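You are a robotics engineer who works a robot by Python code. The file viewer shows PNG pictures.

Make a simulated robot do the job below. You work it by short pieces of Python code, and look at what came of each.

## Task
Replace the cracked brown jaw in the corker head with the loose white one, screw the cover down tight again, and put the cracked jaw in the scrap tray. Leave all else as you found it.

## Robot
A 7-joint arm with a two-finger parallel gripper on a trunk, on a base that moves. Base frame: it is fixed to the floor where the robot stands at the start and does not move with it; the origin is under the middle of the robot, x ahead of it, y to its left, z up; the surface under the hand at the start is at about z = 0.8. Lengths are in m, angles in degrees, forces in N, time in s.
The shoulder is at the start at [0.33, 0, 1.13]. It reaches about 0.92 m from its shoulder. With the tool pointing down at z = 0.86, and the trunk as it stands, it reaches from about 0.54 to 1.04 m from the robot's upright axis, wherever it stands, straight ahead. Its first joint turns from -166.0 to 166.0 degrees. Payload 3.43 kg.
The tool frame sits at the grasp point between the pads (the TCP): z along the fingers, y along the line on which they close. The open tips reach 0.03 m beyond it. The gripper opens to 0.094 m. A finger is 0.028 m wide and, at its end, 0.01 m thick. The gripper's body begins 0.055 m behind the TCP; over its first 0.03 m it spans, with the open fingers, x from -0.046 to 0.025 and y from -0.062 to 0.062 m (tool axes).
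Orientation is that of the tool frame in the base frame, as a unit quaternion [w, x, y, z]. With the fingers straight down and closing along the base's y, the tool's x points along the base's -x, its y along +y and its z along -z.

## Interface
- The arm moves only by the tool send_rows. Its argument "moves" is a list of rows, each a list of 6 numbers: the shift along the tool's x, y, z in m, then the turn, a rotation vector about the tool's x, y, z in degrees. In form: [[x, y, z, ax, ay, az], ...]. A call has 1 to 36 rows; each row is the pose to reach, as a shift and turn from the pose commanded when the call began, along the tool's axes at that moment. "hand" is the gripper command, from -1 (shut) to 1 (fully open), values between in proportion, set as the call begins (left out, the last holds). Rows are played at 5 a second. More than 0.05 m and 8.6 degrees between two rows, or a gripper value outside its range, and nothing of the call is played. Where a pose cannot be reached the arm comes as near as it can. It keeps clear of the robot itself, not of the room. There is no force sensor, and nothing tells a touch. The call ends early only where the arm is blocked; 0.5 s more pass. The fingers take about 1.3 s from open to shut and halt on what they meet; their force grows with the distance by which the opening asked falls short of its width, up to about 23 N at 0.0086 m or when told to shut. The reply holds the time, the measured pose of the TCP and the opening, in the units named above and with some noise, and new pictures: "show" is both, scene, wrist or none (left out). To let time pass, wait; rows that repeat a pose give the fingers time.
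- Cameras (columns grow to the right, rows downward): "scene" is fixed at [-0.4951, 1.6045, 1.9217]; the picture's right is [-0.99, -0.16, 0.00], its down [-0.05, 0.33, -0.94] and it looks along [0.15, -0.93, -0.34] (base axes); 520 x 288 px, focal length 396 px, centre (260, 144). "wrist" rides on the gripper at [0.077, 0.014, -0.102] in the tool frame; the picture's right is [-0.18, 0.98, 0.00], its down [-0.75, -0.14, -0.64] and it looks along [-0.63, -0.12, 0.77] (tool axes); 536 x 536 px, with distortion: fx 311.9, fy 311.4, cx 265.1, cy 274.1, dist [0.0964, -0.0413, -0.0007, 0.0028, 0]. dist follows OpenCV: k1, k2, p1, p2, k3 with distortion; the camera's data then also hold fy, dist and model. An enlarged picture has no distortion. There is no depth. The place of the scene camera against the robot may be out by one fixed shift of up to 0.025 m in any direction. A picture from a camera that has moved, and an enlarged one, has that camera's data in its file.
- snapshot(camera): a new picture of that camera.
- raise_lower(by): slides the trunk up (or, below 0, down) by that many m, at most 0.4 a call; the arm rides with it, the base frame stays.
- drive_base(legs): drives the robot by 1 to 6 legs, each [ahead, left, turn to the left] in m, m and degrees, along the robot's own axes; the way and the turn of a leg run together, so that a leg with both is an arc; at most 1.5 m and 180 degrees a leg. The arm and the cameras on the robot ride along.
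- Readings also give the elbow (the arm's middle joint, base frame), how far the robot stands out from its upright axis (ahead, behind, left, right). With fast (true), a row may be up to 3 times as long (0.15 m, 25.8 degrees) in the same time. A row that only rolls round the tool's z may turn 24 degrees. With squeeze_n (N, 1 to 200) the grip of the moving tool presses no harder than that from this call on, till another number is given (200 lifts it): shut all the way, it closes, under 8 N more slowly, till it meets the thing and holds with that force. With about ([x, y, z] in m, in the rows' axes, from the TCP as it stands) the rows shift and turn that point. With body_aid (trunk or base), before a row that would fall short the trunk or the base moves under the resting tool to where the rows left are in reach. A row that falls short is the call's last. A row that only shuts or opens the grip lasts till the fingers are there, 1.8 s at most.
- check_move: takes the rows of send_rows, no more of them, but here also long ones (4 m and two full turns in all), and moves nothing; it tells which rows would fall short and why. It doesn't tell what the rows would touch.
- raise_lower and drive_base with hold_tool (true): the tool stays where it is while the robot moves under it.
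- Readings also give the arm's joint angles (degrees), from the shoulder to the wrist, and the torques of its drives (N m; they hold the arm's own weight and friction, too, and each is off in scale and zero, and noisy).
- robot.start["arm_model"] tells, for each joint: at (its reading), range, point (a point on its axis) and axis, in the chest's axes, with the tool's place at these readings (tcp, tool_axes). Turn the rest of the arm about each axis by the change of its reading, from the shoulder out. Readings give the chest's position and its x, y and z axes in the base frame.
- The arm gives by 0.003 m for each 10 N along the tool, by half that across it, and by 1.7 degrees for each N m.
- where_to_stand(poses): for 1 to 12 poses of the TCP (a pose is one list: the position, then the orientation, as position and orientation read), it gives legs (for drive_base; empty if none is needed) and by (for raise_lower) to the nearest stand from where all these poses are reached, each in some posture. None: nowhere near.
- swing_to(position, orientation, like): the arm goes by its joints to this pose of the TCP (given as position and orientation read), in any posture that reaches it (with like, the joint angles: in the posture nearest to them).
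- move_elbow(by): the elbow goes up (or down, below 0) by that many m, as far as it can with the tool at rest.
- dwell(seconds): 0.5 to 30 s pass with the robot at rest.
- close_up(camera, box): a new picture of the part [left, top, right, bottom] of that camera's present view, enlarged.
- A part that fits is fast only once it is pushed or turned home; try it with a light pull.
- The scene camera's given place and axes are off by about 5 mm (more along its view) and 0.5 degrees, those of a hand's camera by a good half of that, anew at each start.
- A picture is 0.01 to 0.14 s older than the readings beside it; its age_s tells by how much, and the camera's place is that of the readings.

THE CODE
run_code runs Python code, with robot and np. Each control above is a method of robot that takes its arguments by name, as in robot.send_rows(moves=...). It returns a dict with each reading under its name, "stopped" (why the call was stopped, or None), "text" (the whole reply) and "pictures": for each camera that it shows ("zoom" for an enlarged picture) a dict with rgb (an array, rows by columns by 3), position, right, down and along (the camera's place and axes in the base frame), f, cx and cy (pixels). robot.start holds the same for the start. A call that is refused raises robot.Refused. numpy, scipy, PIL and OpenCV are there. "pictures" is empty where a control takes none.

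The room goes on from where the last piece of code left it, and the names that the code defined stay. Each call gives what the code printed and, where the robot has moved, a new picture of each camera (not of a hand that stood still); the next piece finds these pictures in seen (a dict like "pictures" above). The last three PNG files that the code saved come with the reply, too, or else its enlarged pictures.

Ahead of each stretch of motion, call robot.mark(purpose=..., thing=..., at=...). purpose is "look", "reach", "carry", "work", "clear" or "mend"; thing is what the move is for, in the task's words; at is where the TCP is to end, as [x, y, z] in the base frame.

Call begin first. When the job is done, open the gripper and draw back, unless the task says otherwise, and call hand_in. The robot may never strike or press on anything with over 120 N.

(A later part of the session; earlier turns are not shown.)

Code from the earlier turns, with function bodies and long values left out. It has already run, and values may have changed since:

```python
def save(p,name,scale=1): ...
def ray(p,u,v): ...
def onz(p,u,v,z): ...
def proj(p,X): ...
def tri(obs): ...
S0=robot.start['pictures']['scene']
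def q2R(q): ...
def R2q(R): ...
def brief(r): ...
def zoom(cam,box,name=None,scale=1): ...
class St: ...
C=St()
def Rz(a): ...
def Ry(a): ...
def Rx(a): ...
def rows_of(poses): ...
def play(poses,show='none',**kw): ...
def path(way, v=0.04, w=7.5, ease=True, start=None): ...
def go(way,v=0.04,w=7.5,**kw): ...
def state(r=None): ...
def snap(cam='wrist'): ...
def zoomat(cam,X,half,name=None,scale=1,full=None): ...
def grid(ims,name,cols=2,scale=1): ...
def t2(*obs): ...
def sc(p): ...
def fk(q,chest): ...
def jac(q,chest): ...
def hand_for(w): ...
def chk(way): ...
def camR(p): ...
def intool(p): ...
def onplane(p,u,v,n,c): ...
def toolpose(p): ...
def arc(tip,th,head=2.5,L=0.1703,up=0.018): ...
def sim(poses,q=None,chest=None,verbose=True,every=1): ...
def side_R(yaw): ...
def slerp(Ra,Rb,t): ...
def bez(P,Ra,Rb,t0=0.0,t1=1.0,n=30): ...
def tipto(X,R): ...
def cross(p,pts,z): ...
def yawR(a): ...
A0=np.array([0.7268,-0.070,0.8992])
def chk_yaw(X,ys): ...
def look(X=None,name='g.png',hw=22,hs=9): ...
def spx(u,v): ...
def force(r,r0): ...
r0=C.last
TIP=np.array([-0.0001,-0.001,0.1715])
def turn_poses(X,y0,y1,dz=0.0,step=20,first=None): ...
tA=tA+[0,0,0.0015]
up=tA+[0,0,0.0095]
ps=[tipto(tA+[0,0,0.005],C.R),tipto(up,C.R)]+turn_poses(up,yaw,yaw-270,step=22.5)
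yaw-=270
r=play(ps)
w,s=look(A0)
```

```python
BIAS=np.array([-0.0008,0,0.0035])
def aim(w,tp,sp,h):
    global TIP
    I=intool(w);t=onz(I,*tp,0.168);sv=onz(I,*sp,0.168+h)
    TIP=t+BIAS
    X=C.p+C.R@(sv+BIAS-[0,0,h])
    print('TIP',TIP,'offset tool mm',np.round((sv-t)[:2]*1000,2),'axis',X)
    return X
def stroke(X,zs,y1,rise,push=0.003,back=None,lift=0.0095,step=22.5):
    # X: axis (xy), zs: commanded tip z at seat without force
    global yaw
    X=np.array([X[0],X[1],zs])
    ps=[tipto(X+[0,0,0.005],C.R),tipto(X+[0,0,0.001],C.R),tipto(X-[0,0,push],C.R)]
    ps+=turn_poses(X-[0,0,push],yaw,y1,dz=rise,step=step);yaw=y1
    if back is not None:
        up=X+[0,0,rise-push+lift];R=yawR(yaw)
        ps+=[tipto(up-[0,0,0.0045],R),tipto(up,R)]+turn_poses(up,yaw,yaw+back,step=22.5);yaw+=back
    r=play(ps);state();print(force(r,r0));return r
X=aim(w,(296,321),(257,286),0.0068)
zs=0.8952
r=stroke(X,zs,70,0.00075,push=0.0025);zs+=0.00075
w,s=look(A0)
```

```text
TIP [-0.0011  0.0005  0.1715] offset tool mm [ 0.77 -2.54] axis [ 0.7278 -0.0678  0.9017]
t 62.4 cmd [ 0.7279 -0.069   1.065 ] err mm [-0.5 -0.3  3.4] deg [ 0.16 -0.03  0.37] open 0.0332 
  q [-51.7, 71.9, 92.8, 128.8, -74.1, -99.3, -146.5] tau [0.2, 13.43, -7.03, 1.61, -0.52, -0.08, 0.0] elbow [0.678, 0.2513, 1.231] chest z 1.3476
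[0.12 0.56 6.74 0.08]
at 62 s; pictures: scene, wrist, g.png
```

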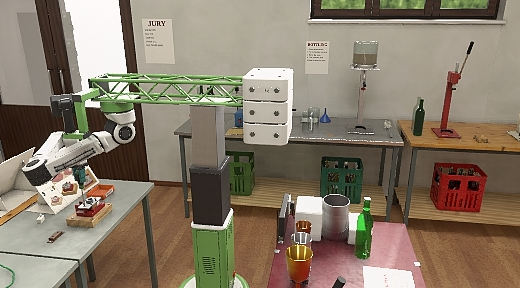

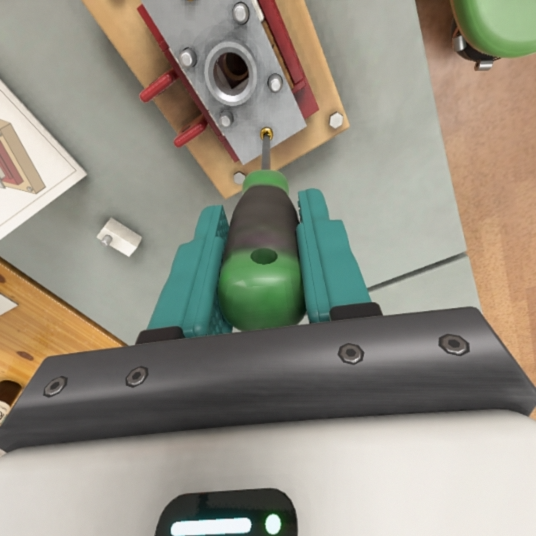

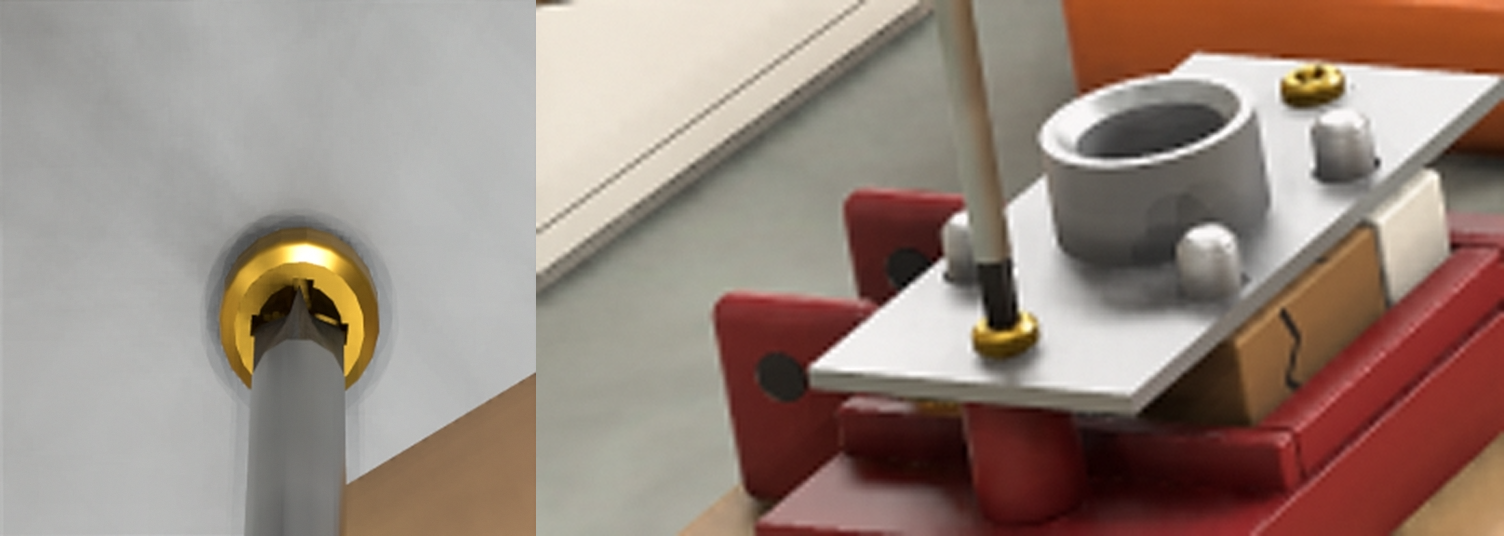

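```python
def back(X,zs,dy,lift=0.0065):
    global yaw
    up=np.array([X[0],X[1],zs+lift])
    ps=[tipto(up-[0,0,0.0045],C.R),tipto(up,C.R)]+turn_poses(up,yaw,yaw+dy,step=22.5);yaw+=dy
    r=play(ps);state();print(force(r,r0));return r
r=back(X,zs,-270)
w,s=look(A0)
```

```text
t 65.7 cmd [ 0.729  -0.0677  1.0739] err mm [-0.3 -2.3  1. ] deg [0.   0.   0.19] open 0.0332 
  q [-49.9, 85.2, 99.1, 128.7, -80.6, -85.9, 120.3] tau [0.23, 15.11, -7.91, 0.36, -0.78, -0.11, -0.08] elbow [0.6953, 0.2601, 1.3108] chest z 1.3477
[-0.07  0.33  2.21 -0.01]
at 66 s; pictures: scene, wrist, g.png
```

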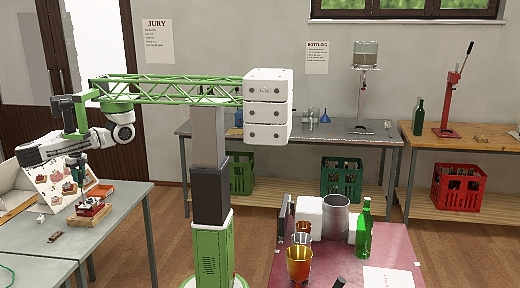

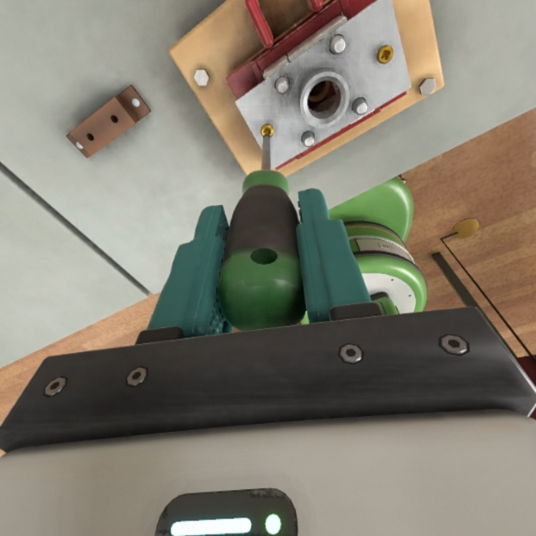

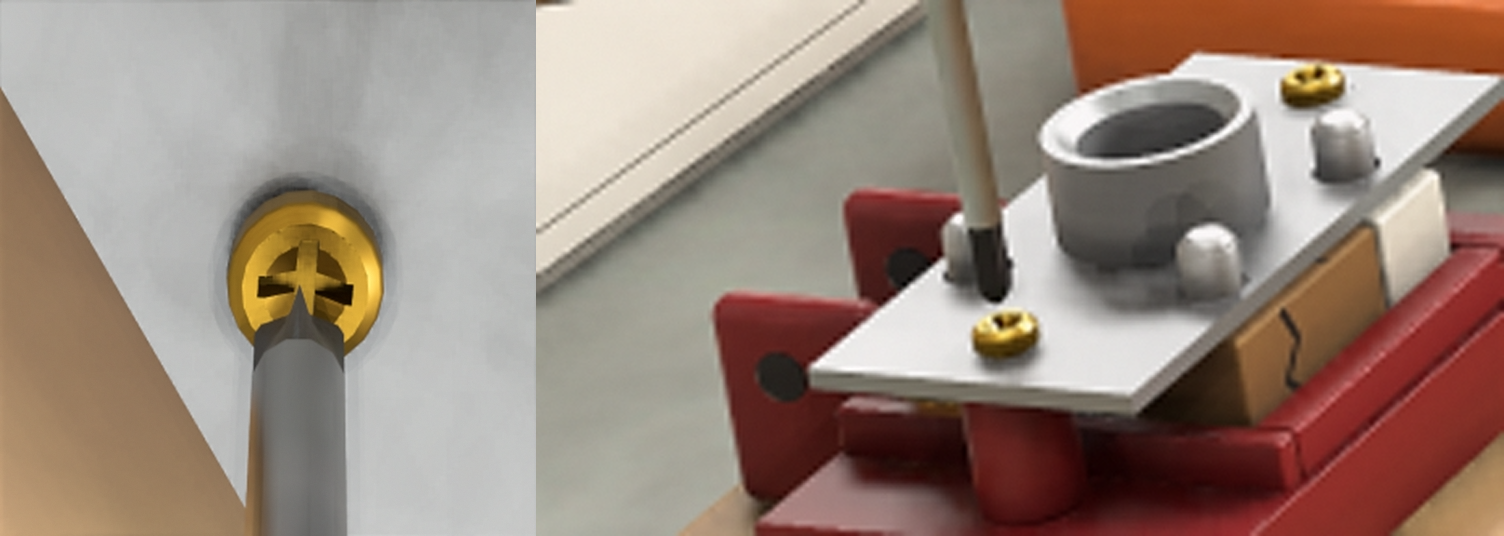

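```python
def stroke(X,zs,y0,y1,rise,push=0.0025,back=None,lift=0.0065,step=22.5):
    global yaw
    X=np.array([X[0],X[1],zs]);R=yawR(y0)
    ps=[tipto(X+[0,0,0.005],slerp(C.R,R,0.6)),tipto(X+[0,0,0.001],R),tipto(X-[0,0,push],R)]
    ps+=turn_poses(X-[0,0,push],y0,y1,dz=rise,step=step);yaw=y1
    if back is not None:
        up=X+[0,0,rise+lift];R=yawR(yaw)
        ps+=[tipto(up-[0,0,0.0045],R),tipto(up,R)]+turn_poses(up,yaw,yaw+back,step=22.5);yaw+=back
    r=play(ps);state();print(force(r,r0));return r
X1=aim(w,(299,326),(305,290),0.006)
X=(X+X1)/2
r=stroke(X,zs,-204,66,0.00075,back=-270);zs+=0.00075
w,s=look(A0)
```

```text
TIP [-0.0014  0.0007  0.1715] offset tool mm [0.5  0.52] axis [ 0.7277 -0.0685  0.9024]
t 72.0 cmd [ 0.7293 -0.0681  1.0747] err mm [ 0.2 -2.   2. ] deg [-0.06  0.25 -0.01] open 0.0332 
  q [-49.6, 85.8, 99.5, 128.5, -81.0, -85.3, 124.4] tau [0.33, 15.75, -8.08, 0.22, -0.82, -0.15, -0.03] elbow [0.698, 0.2567, 1.3155] chest z 1.3482
[-0.21  0.15  0.8   0.04]
at 72 s; pictures: scene, wrist, g.png
```

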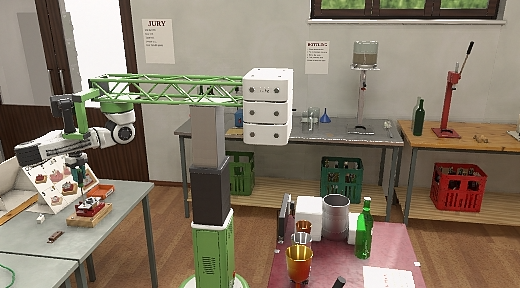

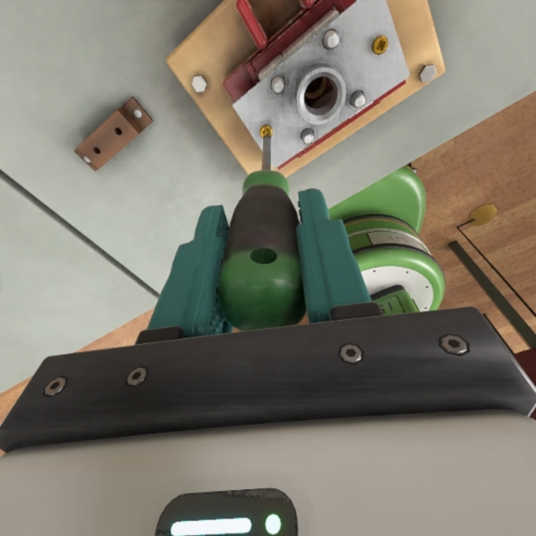

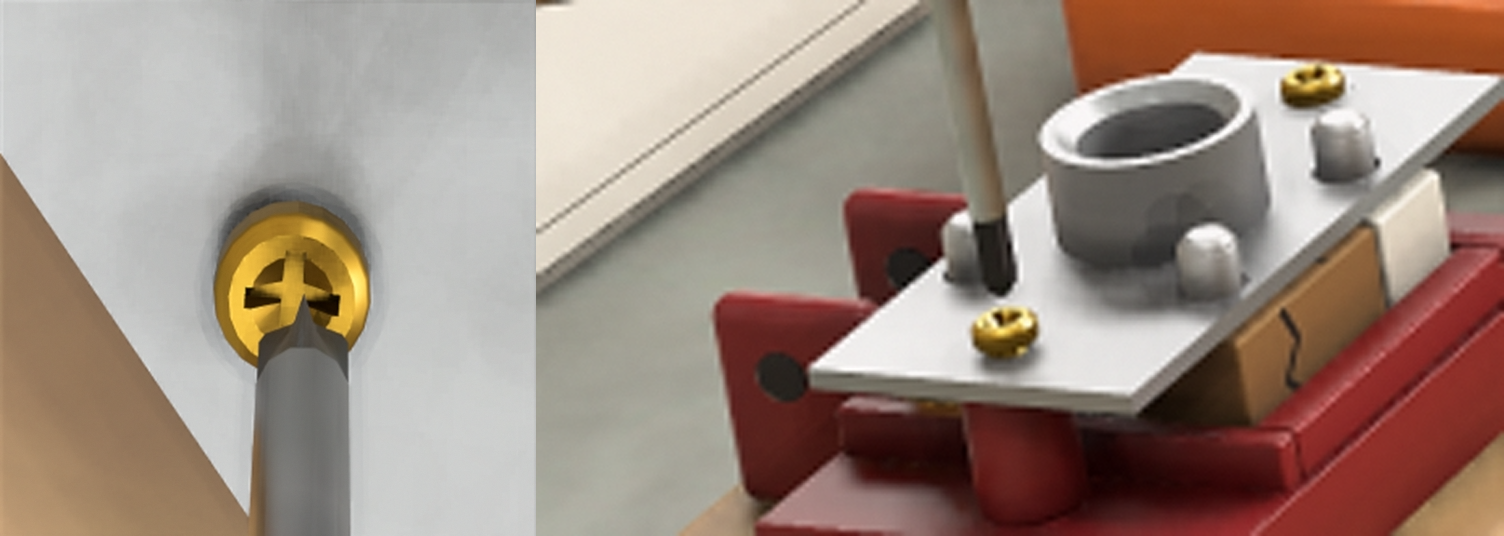

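```python
def brass(p,c=None,rad=None):
    im=p['rgb'].astype(float);R_,G_,B_=im[...,0],im[...,1],im[...,2]
    m=((R_-B_)>0.5*R_)&(G_>0.55*R_)&(R_>50)
    if c is not None:
        yy,xx=np.mgrid[:m.shape[0],:m.shape[1]];m&=(xx-c[0])**2+(yy-c[1])**2<rad**2
    return m
def topedge(s,X):
    c=proj(sc(s),X)[0];im=s['rgb'].astype(float)
    x0,x1=int(c[0]-26),int(c[0]+26);y0,y1=int(c[1]-30),int(c[1]+25)
    d=np.clip((im[y0:y1,x0:x1,1]-im[y0:y1,x0:x1,2]-15)/50,0,1)
    yy,xx=np.mgrid[y0:y1,x0:x1]
    prof=d.sum(1);k=np.argmax(prof>10);top=y0+k-(prof[k]-10)/(prof[k]-prof[k-1])
    return round(float(top),2),round(float((d*xx).sum()/d.sum()),2),round(float((d*yy).sum()/d.sum()),2)
print(topedge(s,A0))
X1=aim(w,(303,335),(292,301),0.0065)
X=(X+X1)/2
r=stroke(X,zs,-208,62,0.00075,back=-270);zs+=0.00075
w,s=look(A0);print(topedge(s,A0))
```

```text
(164.72, 251.49, 176.72)
TIP [-0.002   0.0008  0.1715] offset tool mm [ 0.43 -0.66] axis [ 0.7277 -0.0676  0.9032]
t 78.1 cmd [ 0.7299 -0.0681  1.0755] err mm [ 0.3 -2.3  1.2] deg [-0.11  0.03  0.23] open 0.0332 
  q [-49.8, 85.2, 99.0, 128.6, -80.7, -85.9, 128.3] tau [1.23, 16.75, -8.31, 1.49, -0.83, -0.37, -0.04] elbow [0.6972, 0.2599, 1.3132] chest z 1.3487
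[-0.29 -0.41 -1.28  0.07]
(162.53, 251.31, 175.04)
at 78 s; pictures: scene, wrist, g.png
```

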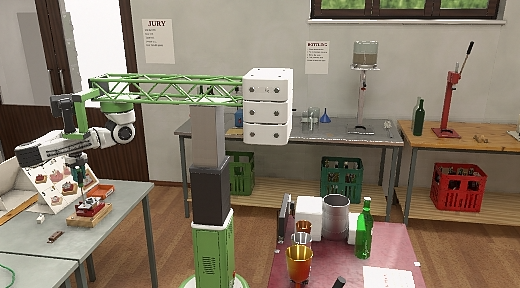

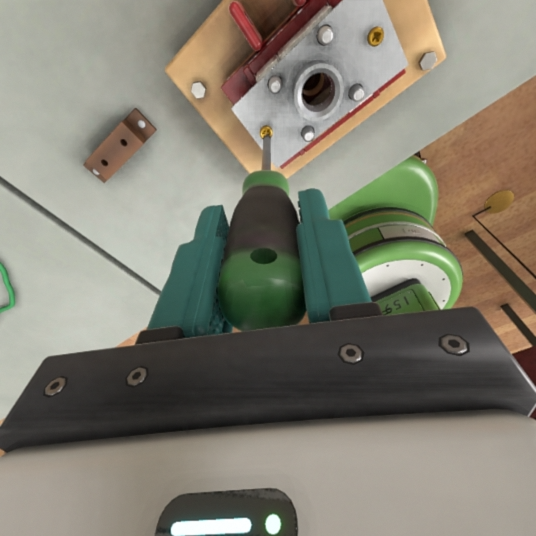

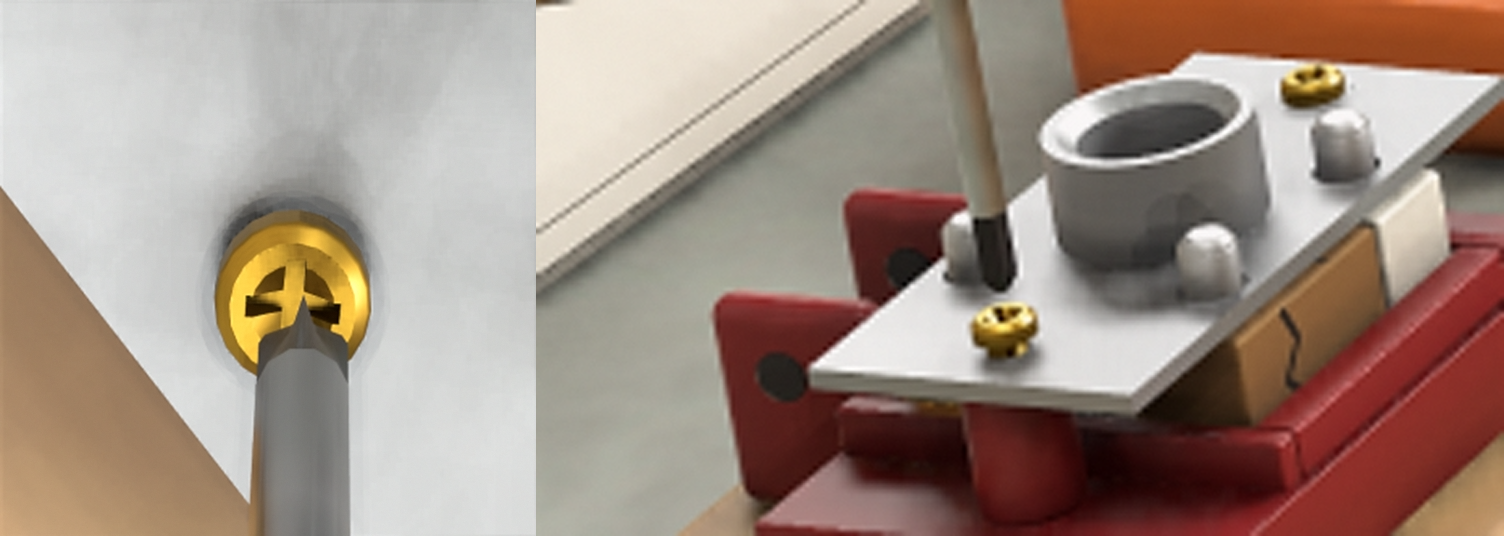

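```python
X1=aim(w,(303,336),(293,309),0.006)
X=(X+X1)/2
r=stroke(X,zs,-212,58,0.00075,back=-270);zs+=0.00075
w,s=look(A0);print(topedge(s,A0))
```

```text
TIP [-0.0021  0.0008  0.1715] offset tool mm [ 0.11 -0.65] axis [ 0.7281 -0.0673  0.904 ]
t 84.5 cmd [ 0.7301 -0.068   1.0762] err mm [-0.  -2.4  1.3] deg [0.  0.  0.2] open 0.0332 
  q [-49.8, 84.5, 99.1, 128.4, -80.0, -86.3, 132.4] tau [-0.04, 16.59, -8.76, 1.85, -1.01, -0.25, 0.02] elbow [0.6972, 0.2599, 1.3132] chest z 1.3521
[-0.13 -0.16 -2.77  0.11]
(160.54, 251.01, 173.68)
at 84 s; pictures: scene, wrist, g.png
```

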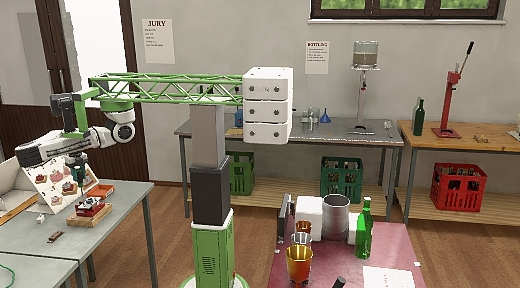

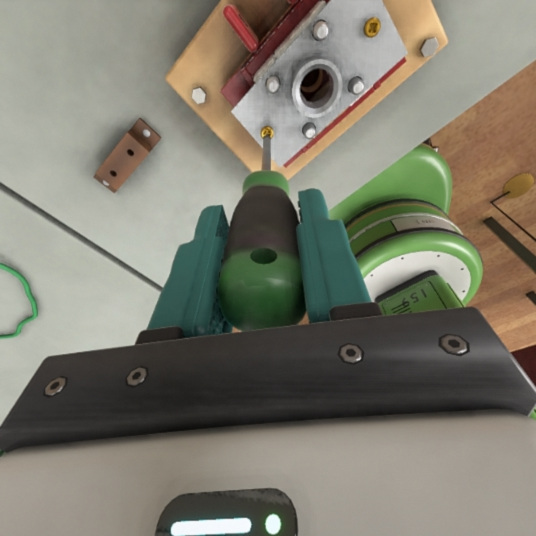

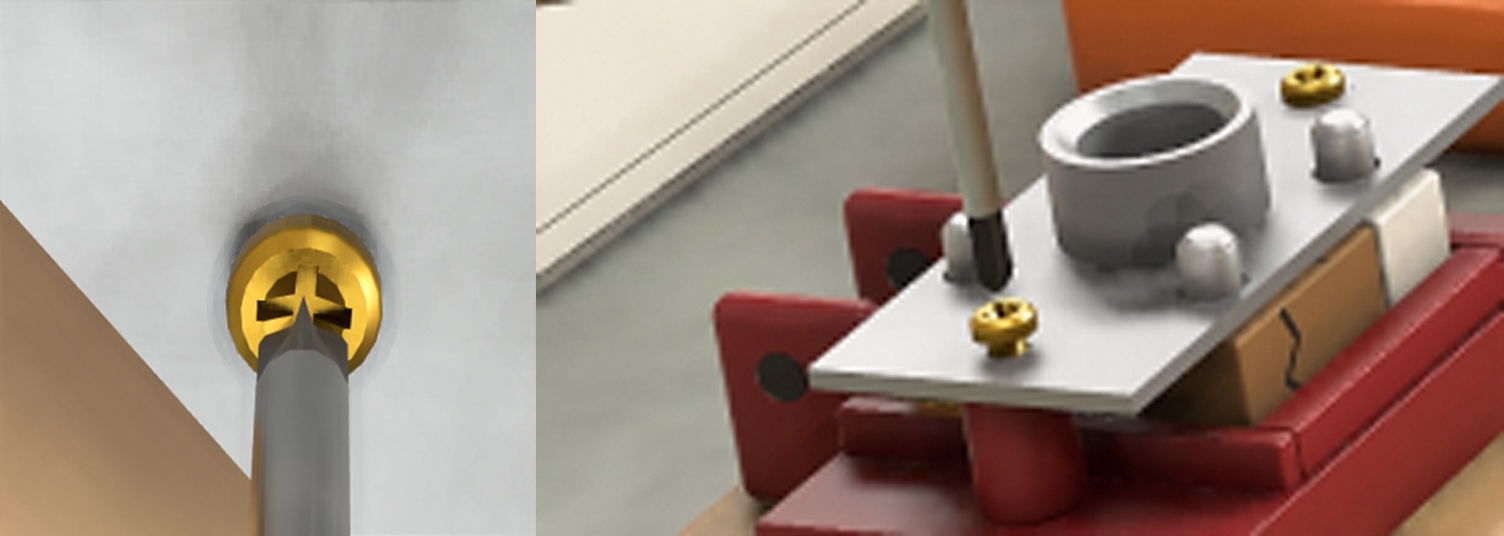

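```python
X1=aim(w,(303,337),(304,315),0.0057)
X=(X+X1)/2;zs+=0.0003
r=stroke(X,zs,-216,54,0.0008,back=-270);zs+=0.0008
w,s=look(A0);print(topedge(s,A0))
```

```text
TIP [-0.0022  0.0008  0.1715] offset tool mm [-0.26  0.04] axis [ 0.7276 -0.0675  0.9047]
t 90.8 cmd [ 0.73   -0.0682  1.0773] err mm [ 0.1 -2.4  0.4] deg [0.04 0.11 0.25] open 0.0332 
  q [-49.8, 84.1, 98.6, 128.4, -80.2, -87.0, 136.4] tau [0.7, 16.38, -8.14, 1.03, -1.01, -0.28, -0.06] elbow [0.6927, 0.2573, 1.3057] chest z 1.3501
[ 0.13 -0.14 -0.88  0.03]
(159.3, 251.37, 173.06)
at 91 s; pictures: scene, wrist, g.png
```

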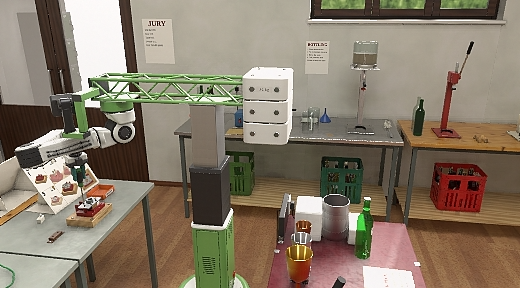

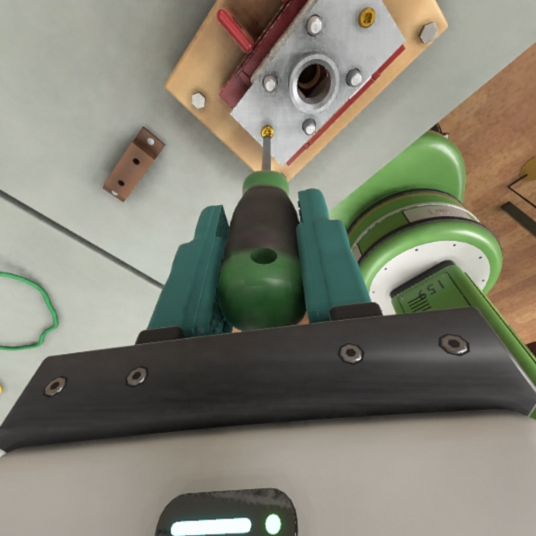

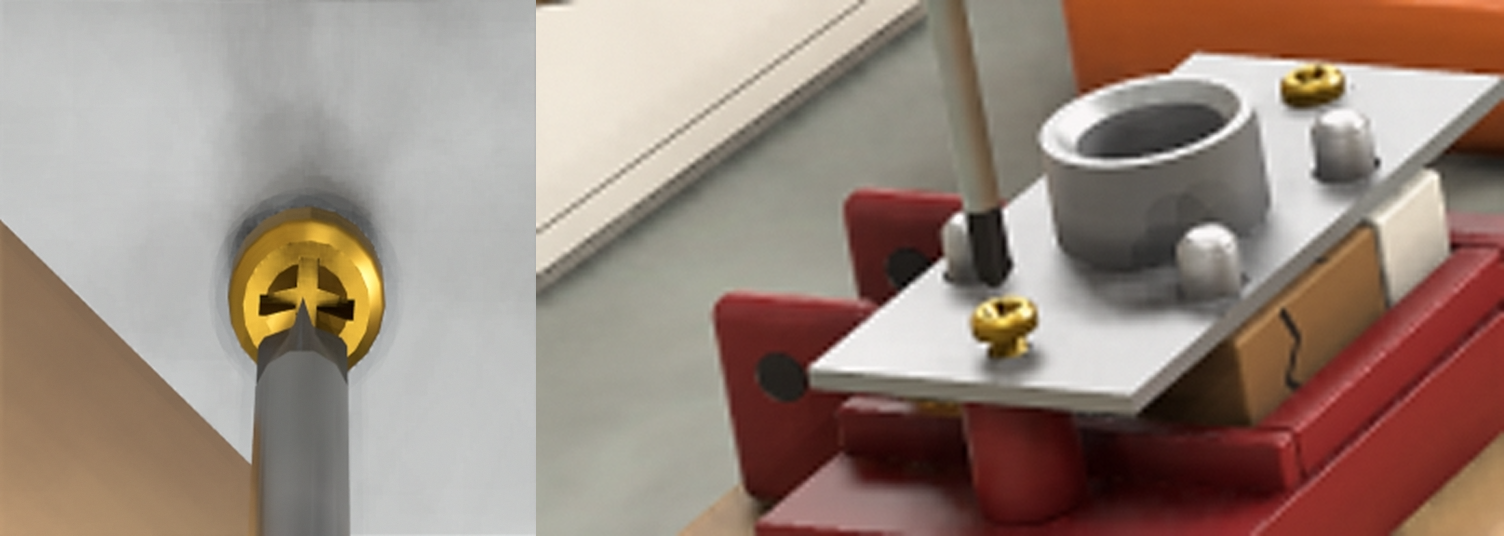

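```python
B0=np.array([0.7268,-0.1672,0.8992])
def hgt(X,n=4):
    u,v=proj(sc(S0),A0)[0];hs=9;o=[]
    for i in range(n):
        s=zoom('scene',[u-hs*1.8,v-hs*1.2,u+hs*1.8,v+hs*0.8]);o.append(topedge(s,X))
    return np.round(np.mean(o,0),2),np.round(np.std(o,0),2)
print('A',hgt(A0),'B',hgt(B0))
XA=X.copy();zA=zs
robot.mark(purpose='work',thing='cover screw',at=[0.728,-0.166,1.067])
X=XA+[0,-0.0975,0];zs=0.8945
yaw=-170.5
p1,R1=tipto([X[0],X[1],zs+0.0065],yawR(yaw))
way=bez([C.p,C.p+[0,0,0.045],p1+[0,0,0.05],p1],C.R,R1,0.1,0.9)
print(np.round([p+R@TIP for p,R in way[::3]],3))
r=go(way,v=0.025);state();r0=r
w,s=look(A0)
```

```text
A (array([159.29, 251.35, 173.06]), array([0.  , 0.01, 0.01])) B (array([ 12.35, 416.75,  32.78]), array([0.  , 0.01, 0.  ]))
[[ 0.728 -0.068  0.91 ]
 [ 0.728 -0.072  0.921]
 [ 0.728 -0.081  0.93 ]
 [ 0.728 -0.093  0.936]
 [ 0.728 -0.107  0.939]
 [ 0.728 -0.121  0.939]
 [ 0.728 -0.135  0.936]
 [ 0.728 -0.148  0.93 ]
 [ 0.728 -0.158  0.922]
 [ 0.728 -0.164  0.91 ]]
t 93.1 cmd [ 0.7298 -0.1639  1.0725] err mm [-2.1 -2.7  1.3] deg [ 0.13 -0.22  0.14] open 0.0332 
  q [-32.2, 79.9, 95.8, 122.5, -78.1, -90.8, 79.7] tau [-0.24, 16.84, -8.45, 1.97, -0.86, -0.32, -0.02] elbow [0.7558, 0.1645, 1.2814] chest z 1.3527
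at 93 s; pictures: scene, wrist, g.png
```

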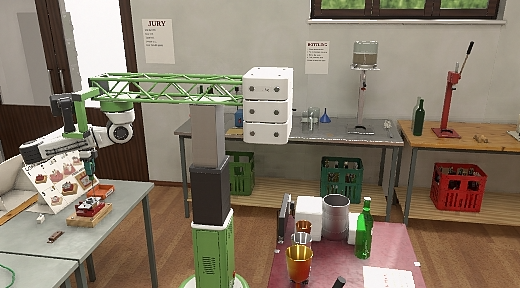

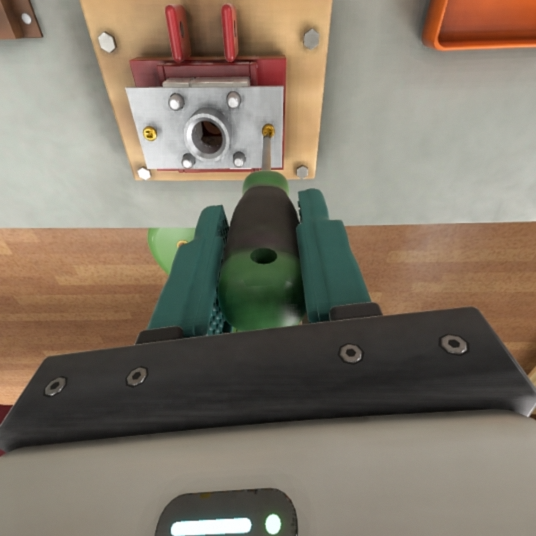

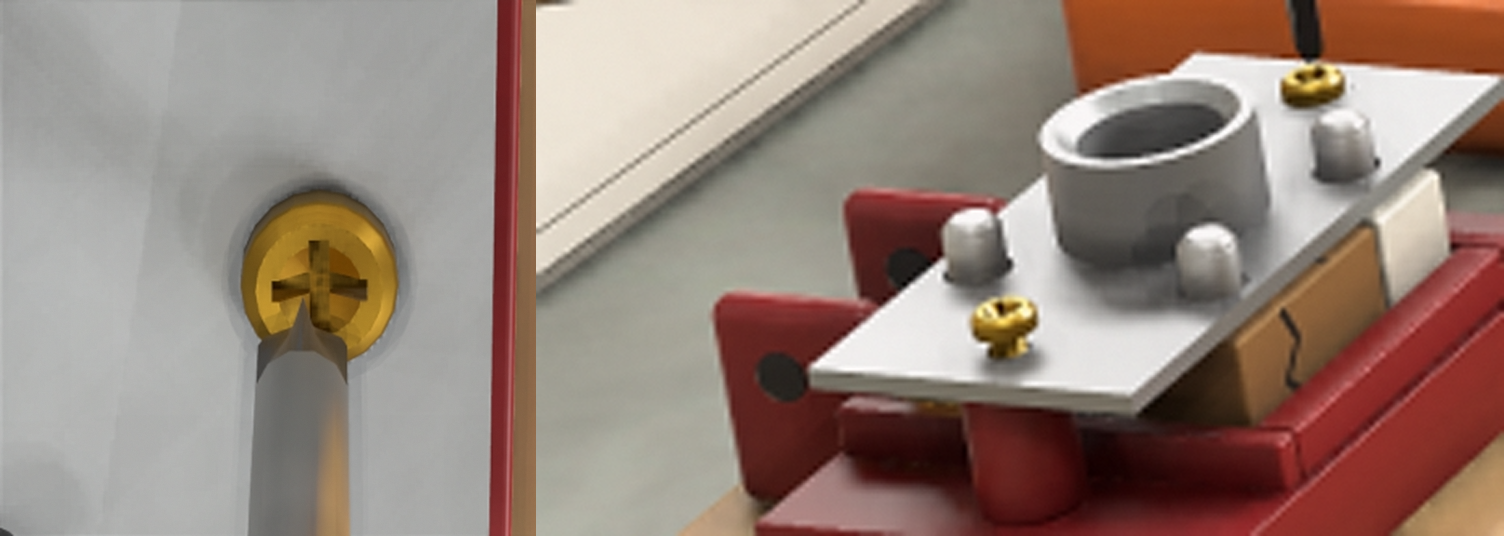

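```python
def hB():
    u,v=proj(sc(S0),B0)[0];hs=9
    s=zoom('scene',[u-hs*1.8,v-hs*1.2,u+hs*1.8,v+hs*0.8]);return topedge(s,B0)
X=aim(w,(303,338),(319,291),0.0065)
Xs=np.array([X[0],X[1],zs]);R=yawR(yaw)
ps=[tipto(Xs+[0,0,0.005],R),tipto(Xs+[0,0,0.001],R),tipto(Xs-[0,0,0.0035],R),tipto(Xs-[0,0,0.0035],R)]
ps+=turn_poses(Xs-[0,0,0.0035],yaw,yaw+40,step=10)+turn_poses(Xs-[0,0,0.0035],yaw+40,66,dz=0.0017,step=22.5)
print(robot.check_move(moves=rows_of(ps))['text'])
r=play(ps);yaw=66;state();print(force(r,r0));zs+=0.0007
w,s=look(B0)
```

```text
TIP [-0.0022  0.0008  0.1715] offset tool mm [0.92 1.3 ] axis [ 0.7288 -0.1662  0.901 ]
would fall short: row 15, 16, 17 (row 15: joint 7 at its end (1 is at the shoulder); short by 0.0 m and 71.0 degrees; another posture of the arm reaches the last pose; with body_aid the robot looks for a place from which the rows are in reach)
t 96.9 cmd [ 0.7286 -0.1685  1.0642] err mm [-0.3 -1.5  4. ] deg [0.32 0.35 0.01] open 0.0332 
  q [-32.3, 70.6, 90.1, 121.7, -73.6, -100.3, -153.8] tau [1.08, 14.5, -7.15, 0.95, -0.29, 0.41, -0.02] elbow [0.7453, 0.1546, 1.223] chest z 1.3482
[-0.06  1.99  8.25  0.  ]
at 97 s; pictures: scene, wrist, g.png
```

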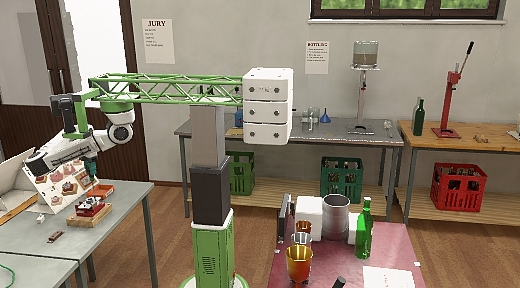

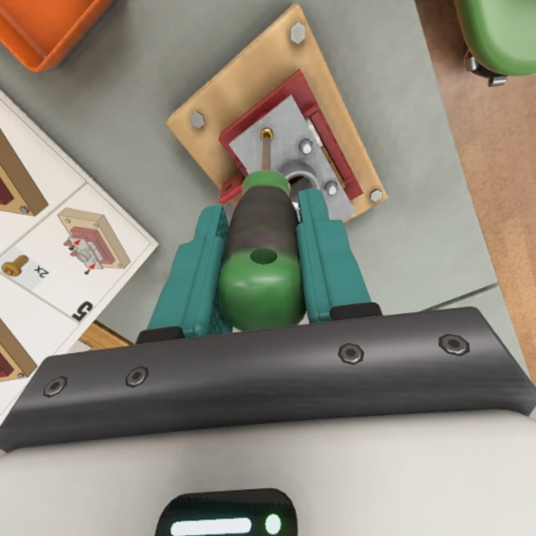

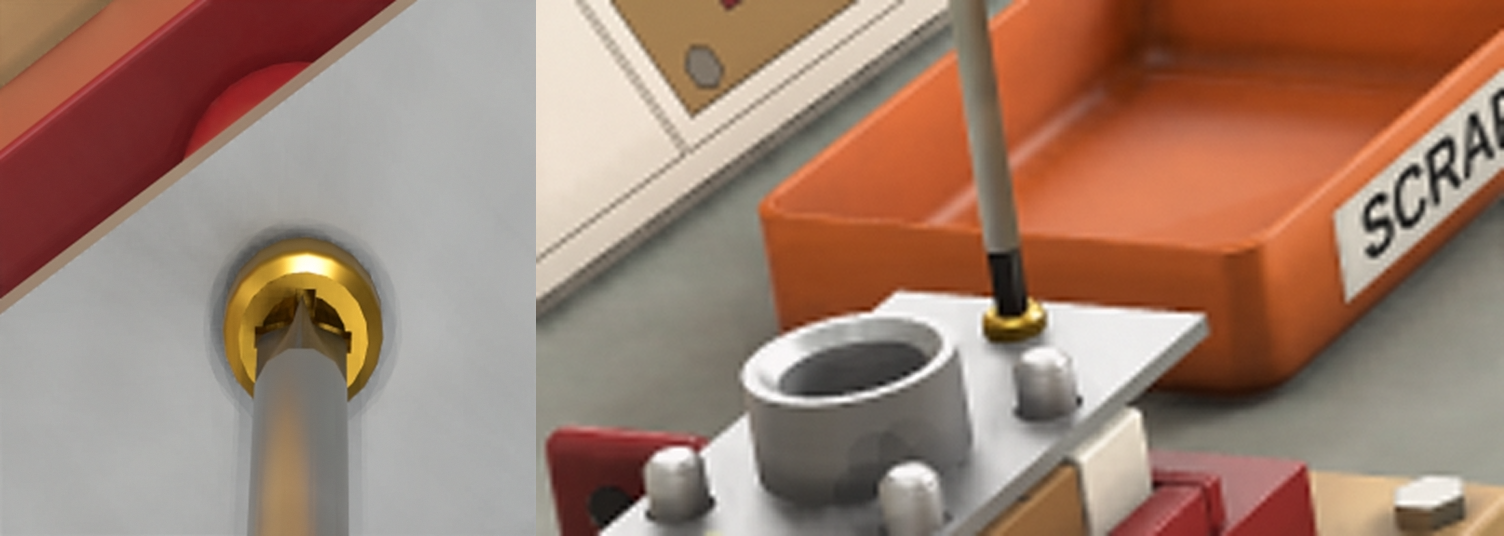

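```python
from scipy import ndimage as ndi
def screwpx(w):
    im=w['rgb'].astype(float);R_,G_,B_=im[...,0],im[...,1],im[...,2]
    m=((G_-B_)>0.42*G_)&(G_>0.55*R_)&(R_>35)
    yy,xx=np.mgrid[:536,:536];m&=(xx-303)**2+(yy-300)**2<150**2
    m=ndi.binary_opening(m,iterations=1);lab,n=ndi.label(ndi.binary_closing(m,iterations=3))
    k=np.argmax(np.bincount(lab.ravel())[1:])+1;ys,xs=np.where(lab==k)
    return ((xs.min()+xs.max())/2,ys.min()+100.),xs.max()-xs.min()
print(screwpx(w))
X=X+[0,0.0007,0]
r=back(X,zs,-270)
tot=232
for i in range(2):
    w,s=look(B0);sp,wd=screwpx(w);print('screw px',sp,wd,'height',hB(),'total',tot)
    X1=aim(w,(303,337),sp,0.0062)
    assert np.linalg.norm((X1-X)[:2])<0.0025 and 140<wd<170
    X=(X+X1)/2
    y0=yaw-4
    r=stroke(X,zs,y0,y0+270,0.0008,back=-270);zs+=0.0008;tot+=266
w,s=look(B0);print(screwpx(w),hB(),tot)
```

```text
((np.float64(302.5), np.float64(339.0)), np.int64(157))
t 100.3 cmd [ 0.7312 -0.1656  1.0732] err mm [-0.9 -1.3  1.4] deg [ 0.09 -0.14 -0.01] open 0.0332 
  q [-29.9, 91.1, 102.3, 121.7, -84.2, -79.1, 111.8] tau [0.04, 16.81, -8.29, 0.88, -0.8, -0.12, -0.1] elbow [0.7685, 0.1522, 1.3476] chest z 1.3472
[-0.19  0.53  0.78 -0.09]
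screw px (np.float64(327.5), np.float64(337.0)) 153 height (140.64, 258.23, 162.56) total 232
TIP [-0.0022  0.0008  0.1715] offset tool mm [-2.1   1.35] axis [ 0.7264 -0.1659  0.9017]
t 106.7 cmd [ 0.7299 -0.166   1.074 ] err mm [-0.5 -2.2  2.4] deg [0.14 0.08 0.34] open 0.0328 
  q [-30.0, 91.1, 101.5, 122.0, -84.8, -79.8, 115.3] tau [0.69, 16.22, -8.53, -0.49, -0.77, -0.24, -0.04] elbow [0.7712, 0.1549, 1.3439] chest z 1.3432
[-0.3   0.38  1.02 -0.05]
screw px (np.float64(308.0), np.float64(306.0)) 154 height (140.63, 257.08, 161.53) total 498
TIP [-0.0022  0.0008  0.1715] offset tool mm [0.13 0.39] axis [ 0.7275 -0.1661  0.9025]
t 113.0 cmd [ 0.7298 -0.1663  1.0748] err mm [-0.2 -2.6  1.7] deg [ 0.22 -0.06  0.06] open 0.0328 
  q [-30.2, 88.9, 100.8, 121.8, -83.2, -81.6, 119.7] tau [0.64, 17.82, -9.05, 1.07, -0.94, -0.3, 0.03] elbow [0.7702, 0.1532, 1.3362] chest z 1.3481
[-0.34  0.09 -2.66  0.05]
((np.float64(320.0), np.float64(324.0)), np.int64(154)) (140.6, 257.26, 160.84) 764
at 113 s; pictures: scene, wrist, g.png
```

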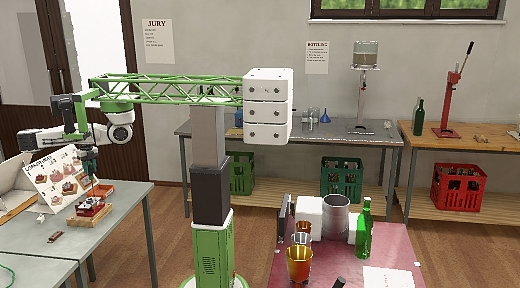

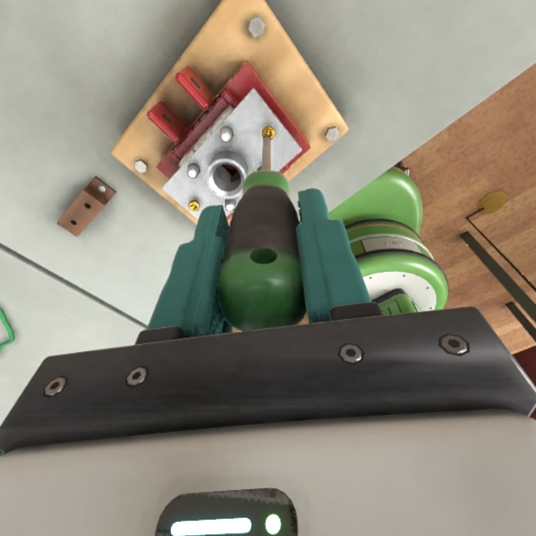

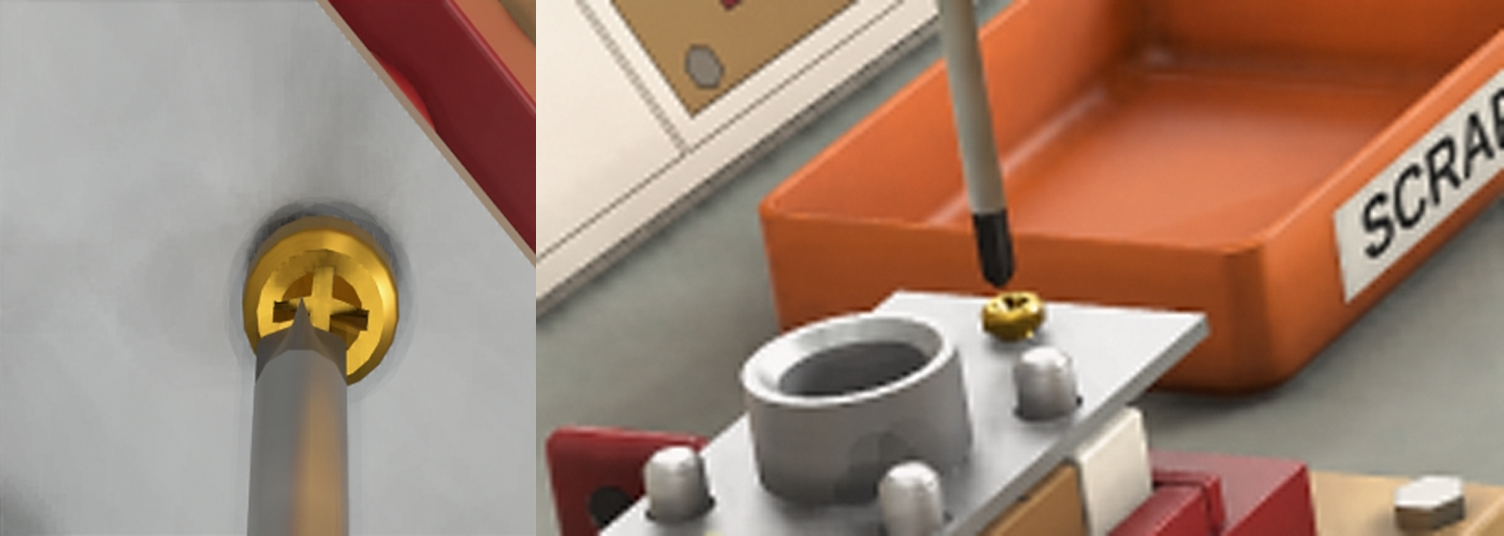

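```python
def hS(X):
    u,v=proj(sc(S0),X)[0];hs=9
    s=zoom('scene',[u-hs*1.8,v-hs*1.2,u+hs*1.8,v+hs*0.8])
    c=proj(sc(s),X)[0];im=s['rgb'].astype(float)
    x0,x1=int(c[0]-26),int(c[0]+26);y0,y1=int(c[1]-30),int(c[1]+25)
    P=im[y0:y1,x0:x1];d=np.clip((P[...,1]-0.55*P[...,0]-0.45*P[...,2]-4)/12,0,1)
    prof=d.sum(1);k=np.argmax(prof>10);top=y0+k-(prof[k]-10)/(prof[k]-prof[k-1])
    yy,xx=np.mgrid[y0:y1,x0:x1]
    return round(float(top),2),round(float((d*xx).sum()/d.sum()),2),round(float((d*yy).sum()/d.sum()),2)
print('A',hS(A0))
lag=7
for i in range(2):
    sp,wd=screwpx(w);print('screw px',sp,wd,'height',hS(B0),'total',tot)
    X1=aim(w,(302,337),sp,0.006)
    assert np.linalg.norm((X1-X)[:2])<0.0025 and 140<wd<170
    X=(X+X1)/2
    y0=yaw-lag;lag=4
    r=stroke(X,zs,y0,y0+270,0.0008,back=-270);zs+=0.0008;tot+=265
    w,s=look(B0)
print(screwpx(w),hS(B0),tot)
```

```text
A (159.02, 251.39, 171.39)
screw px (np.float64(320.0), np.float64(324.0)) 154 height (157.74, 256.08, 166.78) total 764
TIP [-0.0022  0.0007  0.1715] offset tool mm [-1.13  1.07] axis [ 0.7261 -0.1661  0.9033]
t 119.3 cmd [ 0.729  -0.1668  1.0756] err mm [-1.5 -1.6  3. ] deg [ 0.07 -0.15 -0.01] open 0.0328 
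  q [-30.1, 89.2, 101.2, 121.9, -83.2, -81.0, 126.5] tau [0.15, 17.71, -8.69, 0.45, -1.0, -0.28, -0.04] elbow [0.7707, 0.1531, 1.3373] chest z 1.3511
[-0.19  0.07 -1.97 -0.04]
screw px (np.float64(307.0), np.float64(316.0)) 154 height (155.73, 255.94, 165.19) total 1029
TIP [-0.0022  0.0007  0.1715] offset tool mm [-0.46  0.29] axis [ 0.7263 -0.1659  0.9041]
t 125.5 cmd [ 0.7287 -0.1669  1.0764] err mm [ 0.4 -1.7  0.9] deg [0.15 0.06 0.18] open 0.0328 
  q [-29.9, 90.6, 101.8, 122.0, -84.3, -79.8, 130.2] tau [-0.45, 16.12, -9.16, 0.1, -1.02, -0.22, -0.05] elbow [0.7671, 0.1532, 1.3479] chest z 1.3492
[ 0.05  0.34 -0.83 -0.07]
((np.float64(294.0), np.float64(293.0)), np.int64(154)) (154.28, 256.14, 163.92) 1294
at 125 s; pictures: scene, wrist, g.png
```

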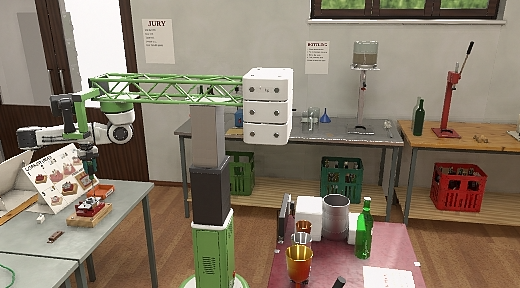

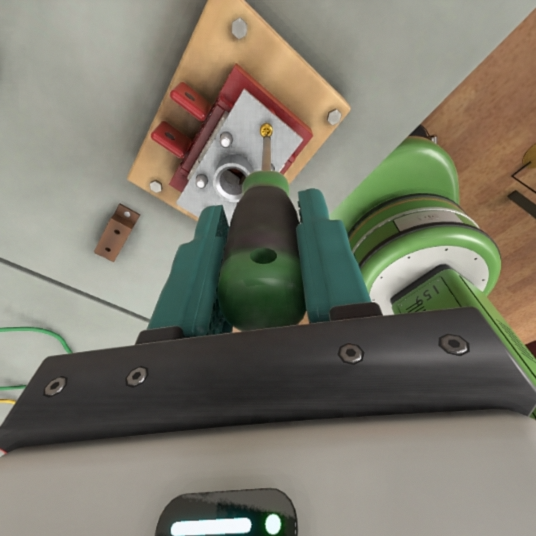

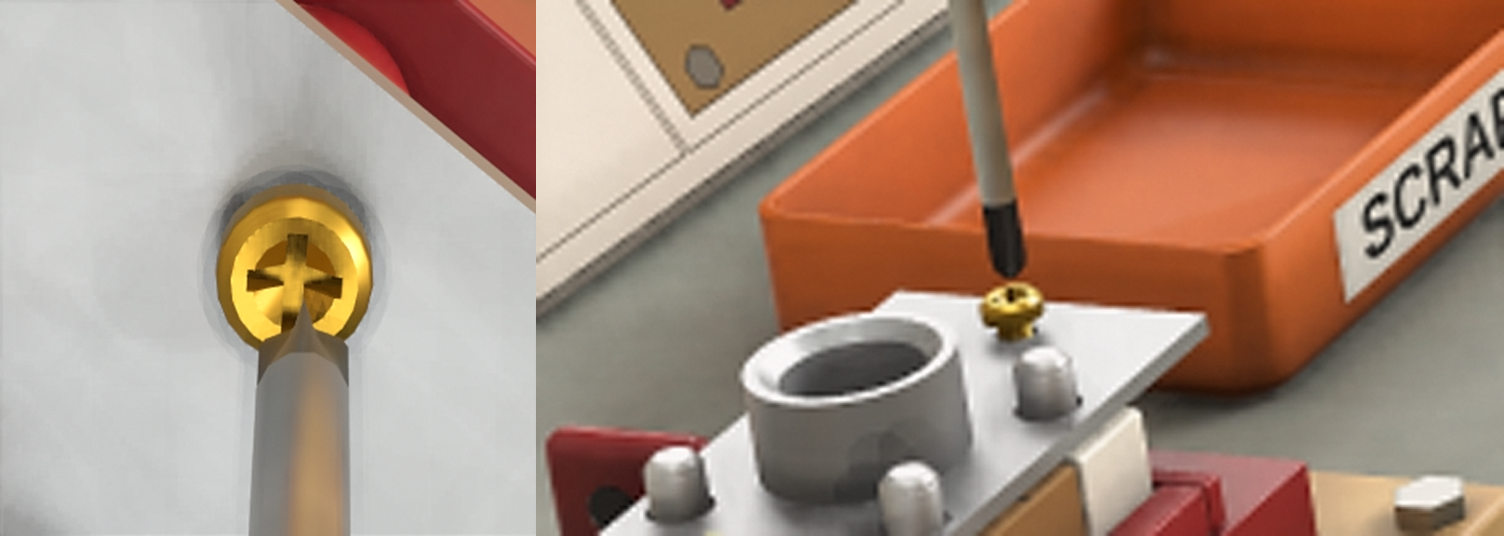

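```python
def one(lag,Xref,tp=(303,338),h=0.006,rise=0.00075):
    global X,zs,w,s,tot
    sp,wd=screwpx(w)
    X1=aim(w,tp,(sp[0],sp[1]-3),h)
    assert np.linalg.norm((X1-X)[:2])<0.0028 and 140<wd<170
    X=(X+X1)/2
    y0=yaw-lag
    r=stroke(X,zs,y0,y0+270,rise,back=-270);zs+=rise;tot+=265
    w,s=look(Xref);print(screwpx(w),hS(Xref),tot)
one(5,B0)
```

```text
TIP [-0.0022  0.0008  0.1715] offset tool mm [ 1.44 -0.34] axis [ 0.7278 -0.1667  0.9049]
t 131.7 cmd [ 0.7293 -0.1674  1.0772] err mm [-0.7 -1.7  0.9] deg [-0.26 -0.01  0.35] open 0.0328 
  q [-30.2, 89.6, 100.8, 122.0, -83.9, -80.8, 135.5] tau [1.56, 16.9, -7.49, 0.16, -0.89, -0.23, 0.02] elbow [0.768, 0.1546, 1.3396] chest z 1.3478
[0.25 0.3  2.01 0.03]
((np.float64(284.5), np.float64(342.0)), np.int64(153)) (152.63, 255.95, 163.17) 1559
at 132 s; pictures: scene, wrist, g.png
```

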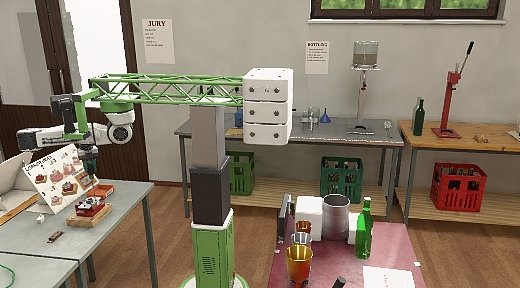

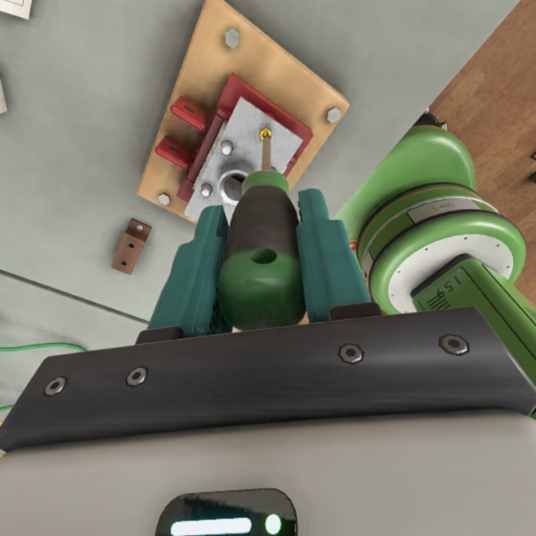

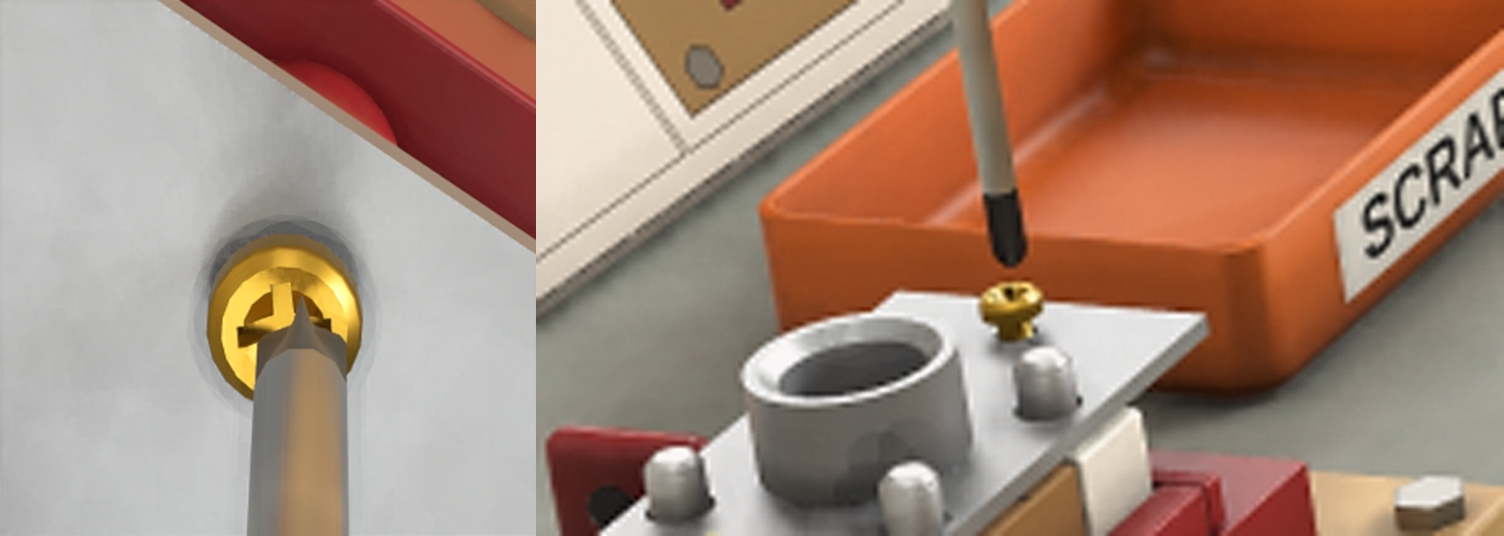

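```python
one(-6,B0,tp=(300,335),h=0.006)
```

```text
TIP [-0.002   0.0006  0.1715] offset tool mm [-1.8  -1.39] axis [ 0.7273 -0.1641  0.9057]
t 138.0 cmd [ 0.7291 -0.1661  1.0779] err mm [-0.6 -2.3  2.5] deg [-0.15 -0.07  0.06] open 0.0328 
  q [-30.2, 91.2, 100.9, 122.4, -85.0, -80.0, 129.5] tau [1.27, 17.25, -8.61, -0.53, -0.76, -0.27, 0.02] elbow [0.7721, 0.1561, 1.3465] chest z 1.3437
[-0.59  0.27 -0.55  0.02]
((np.float64(299.5), np.float64(310.0)), np.int64(153)) (152.82, 257.04, 163.02) 1824
at 138 s; pictures: scene, wrist, g.png
```

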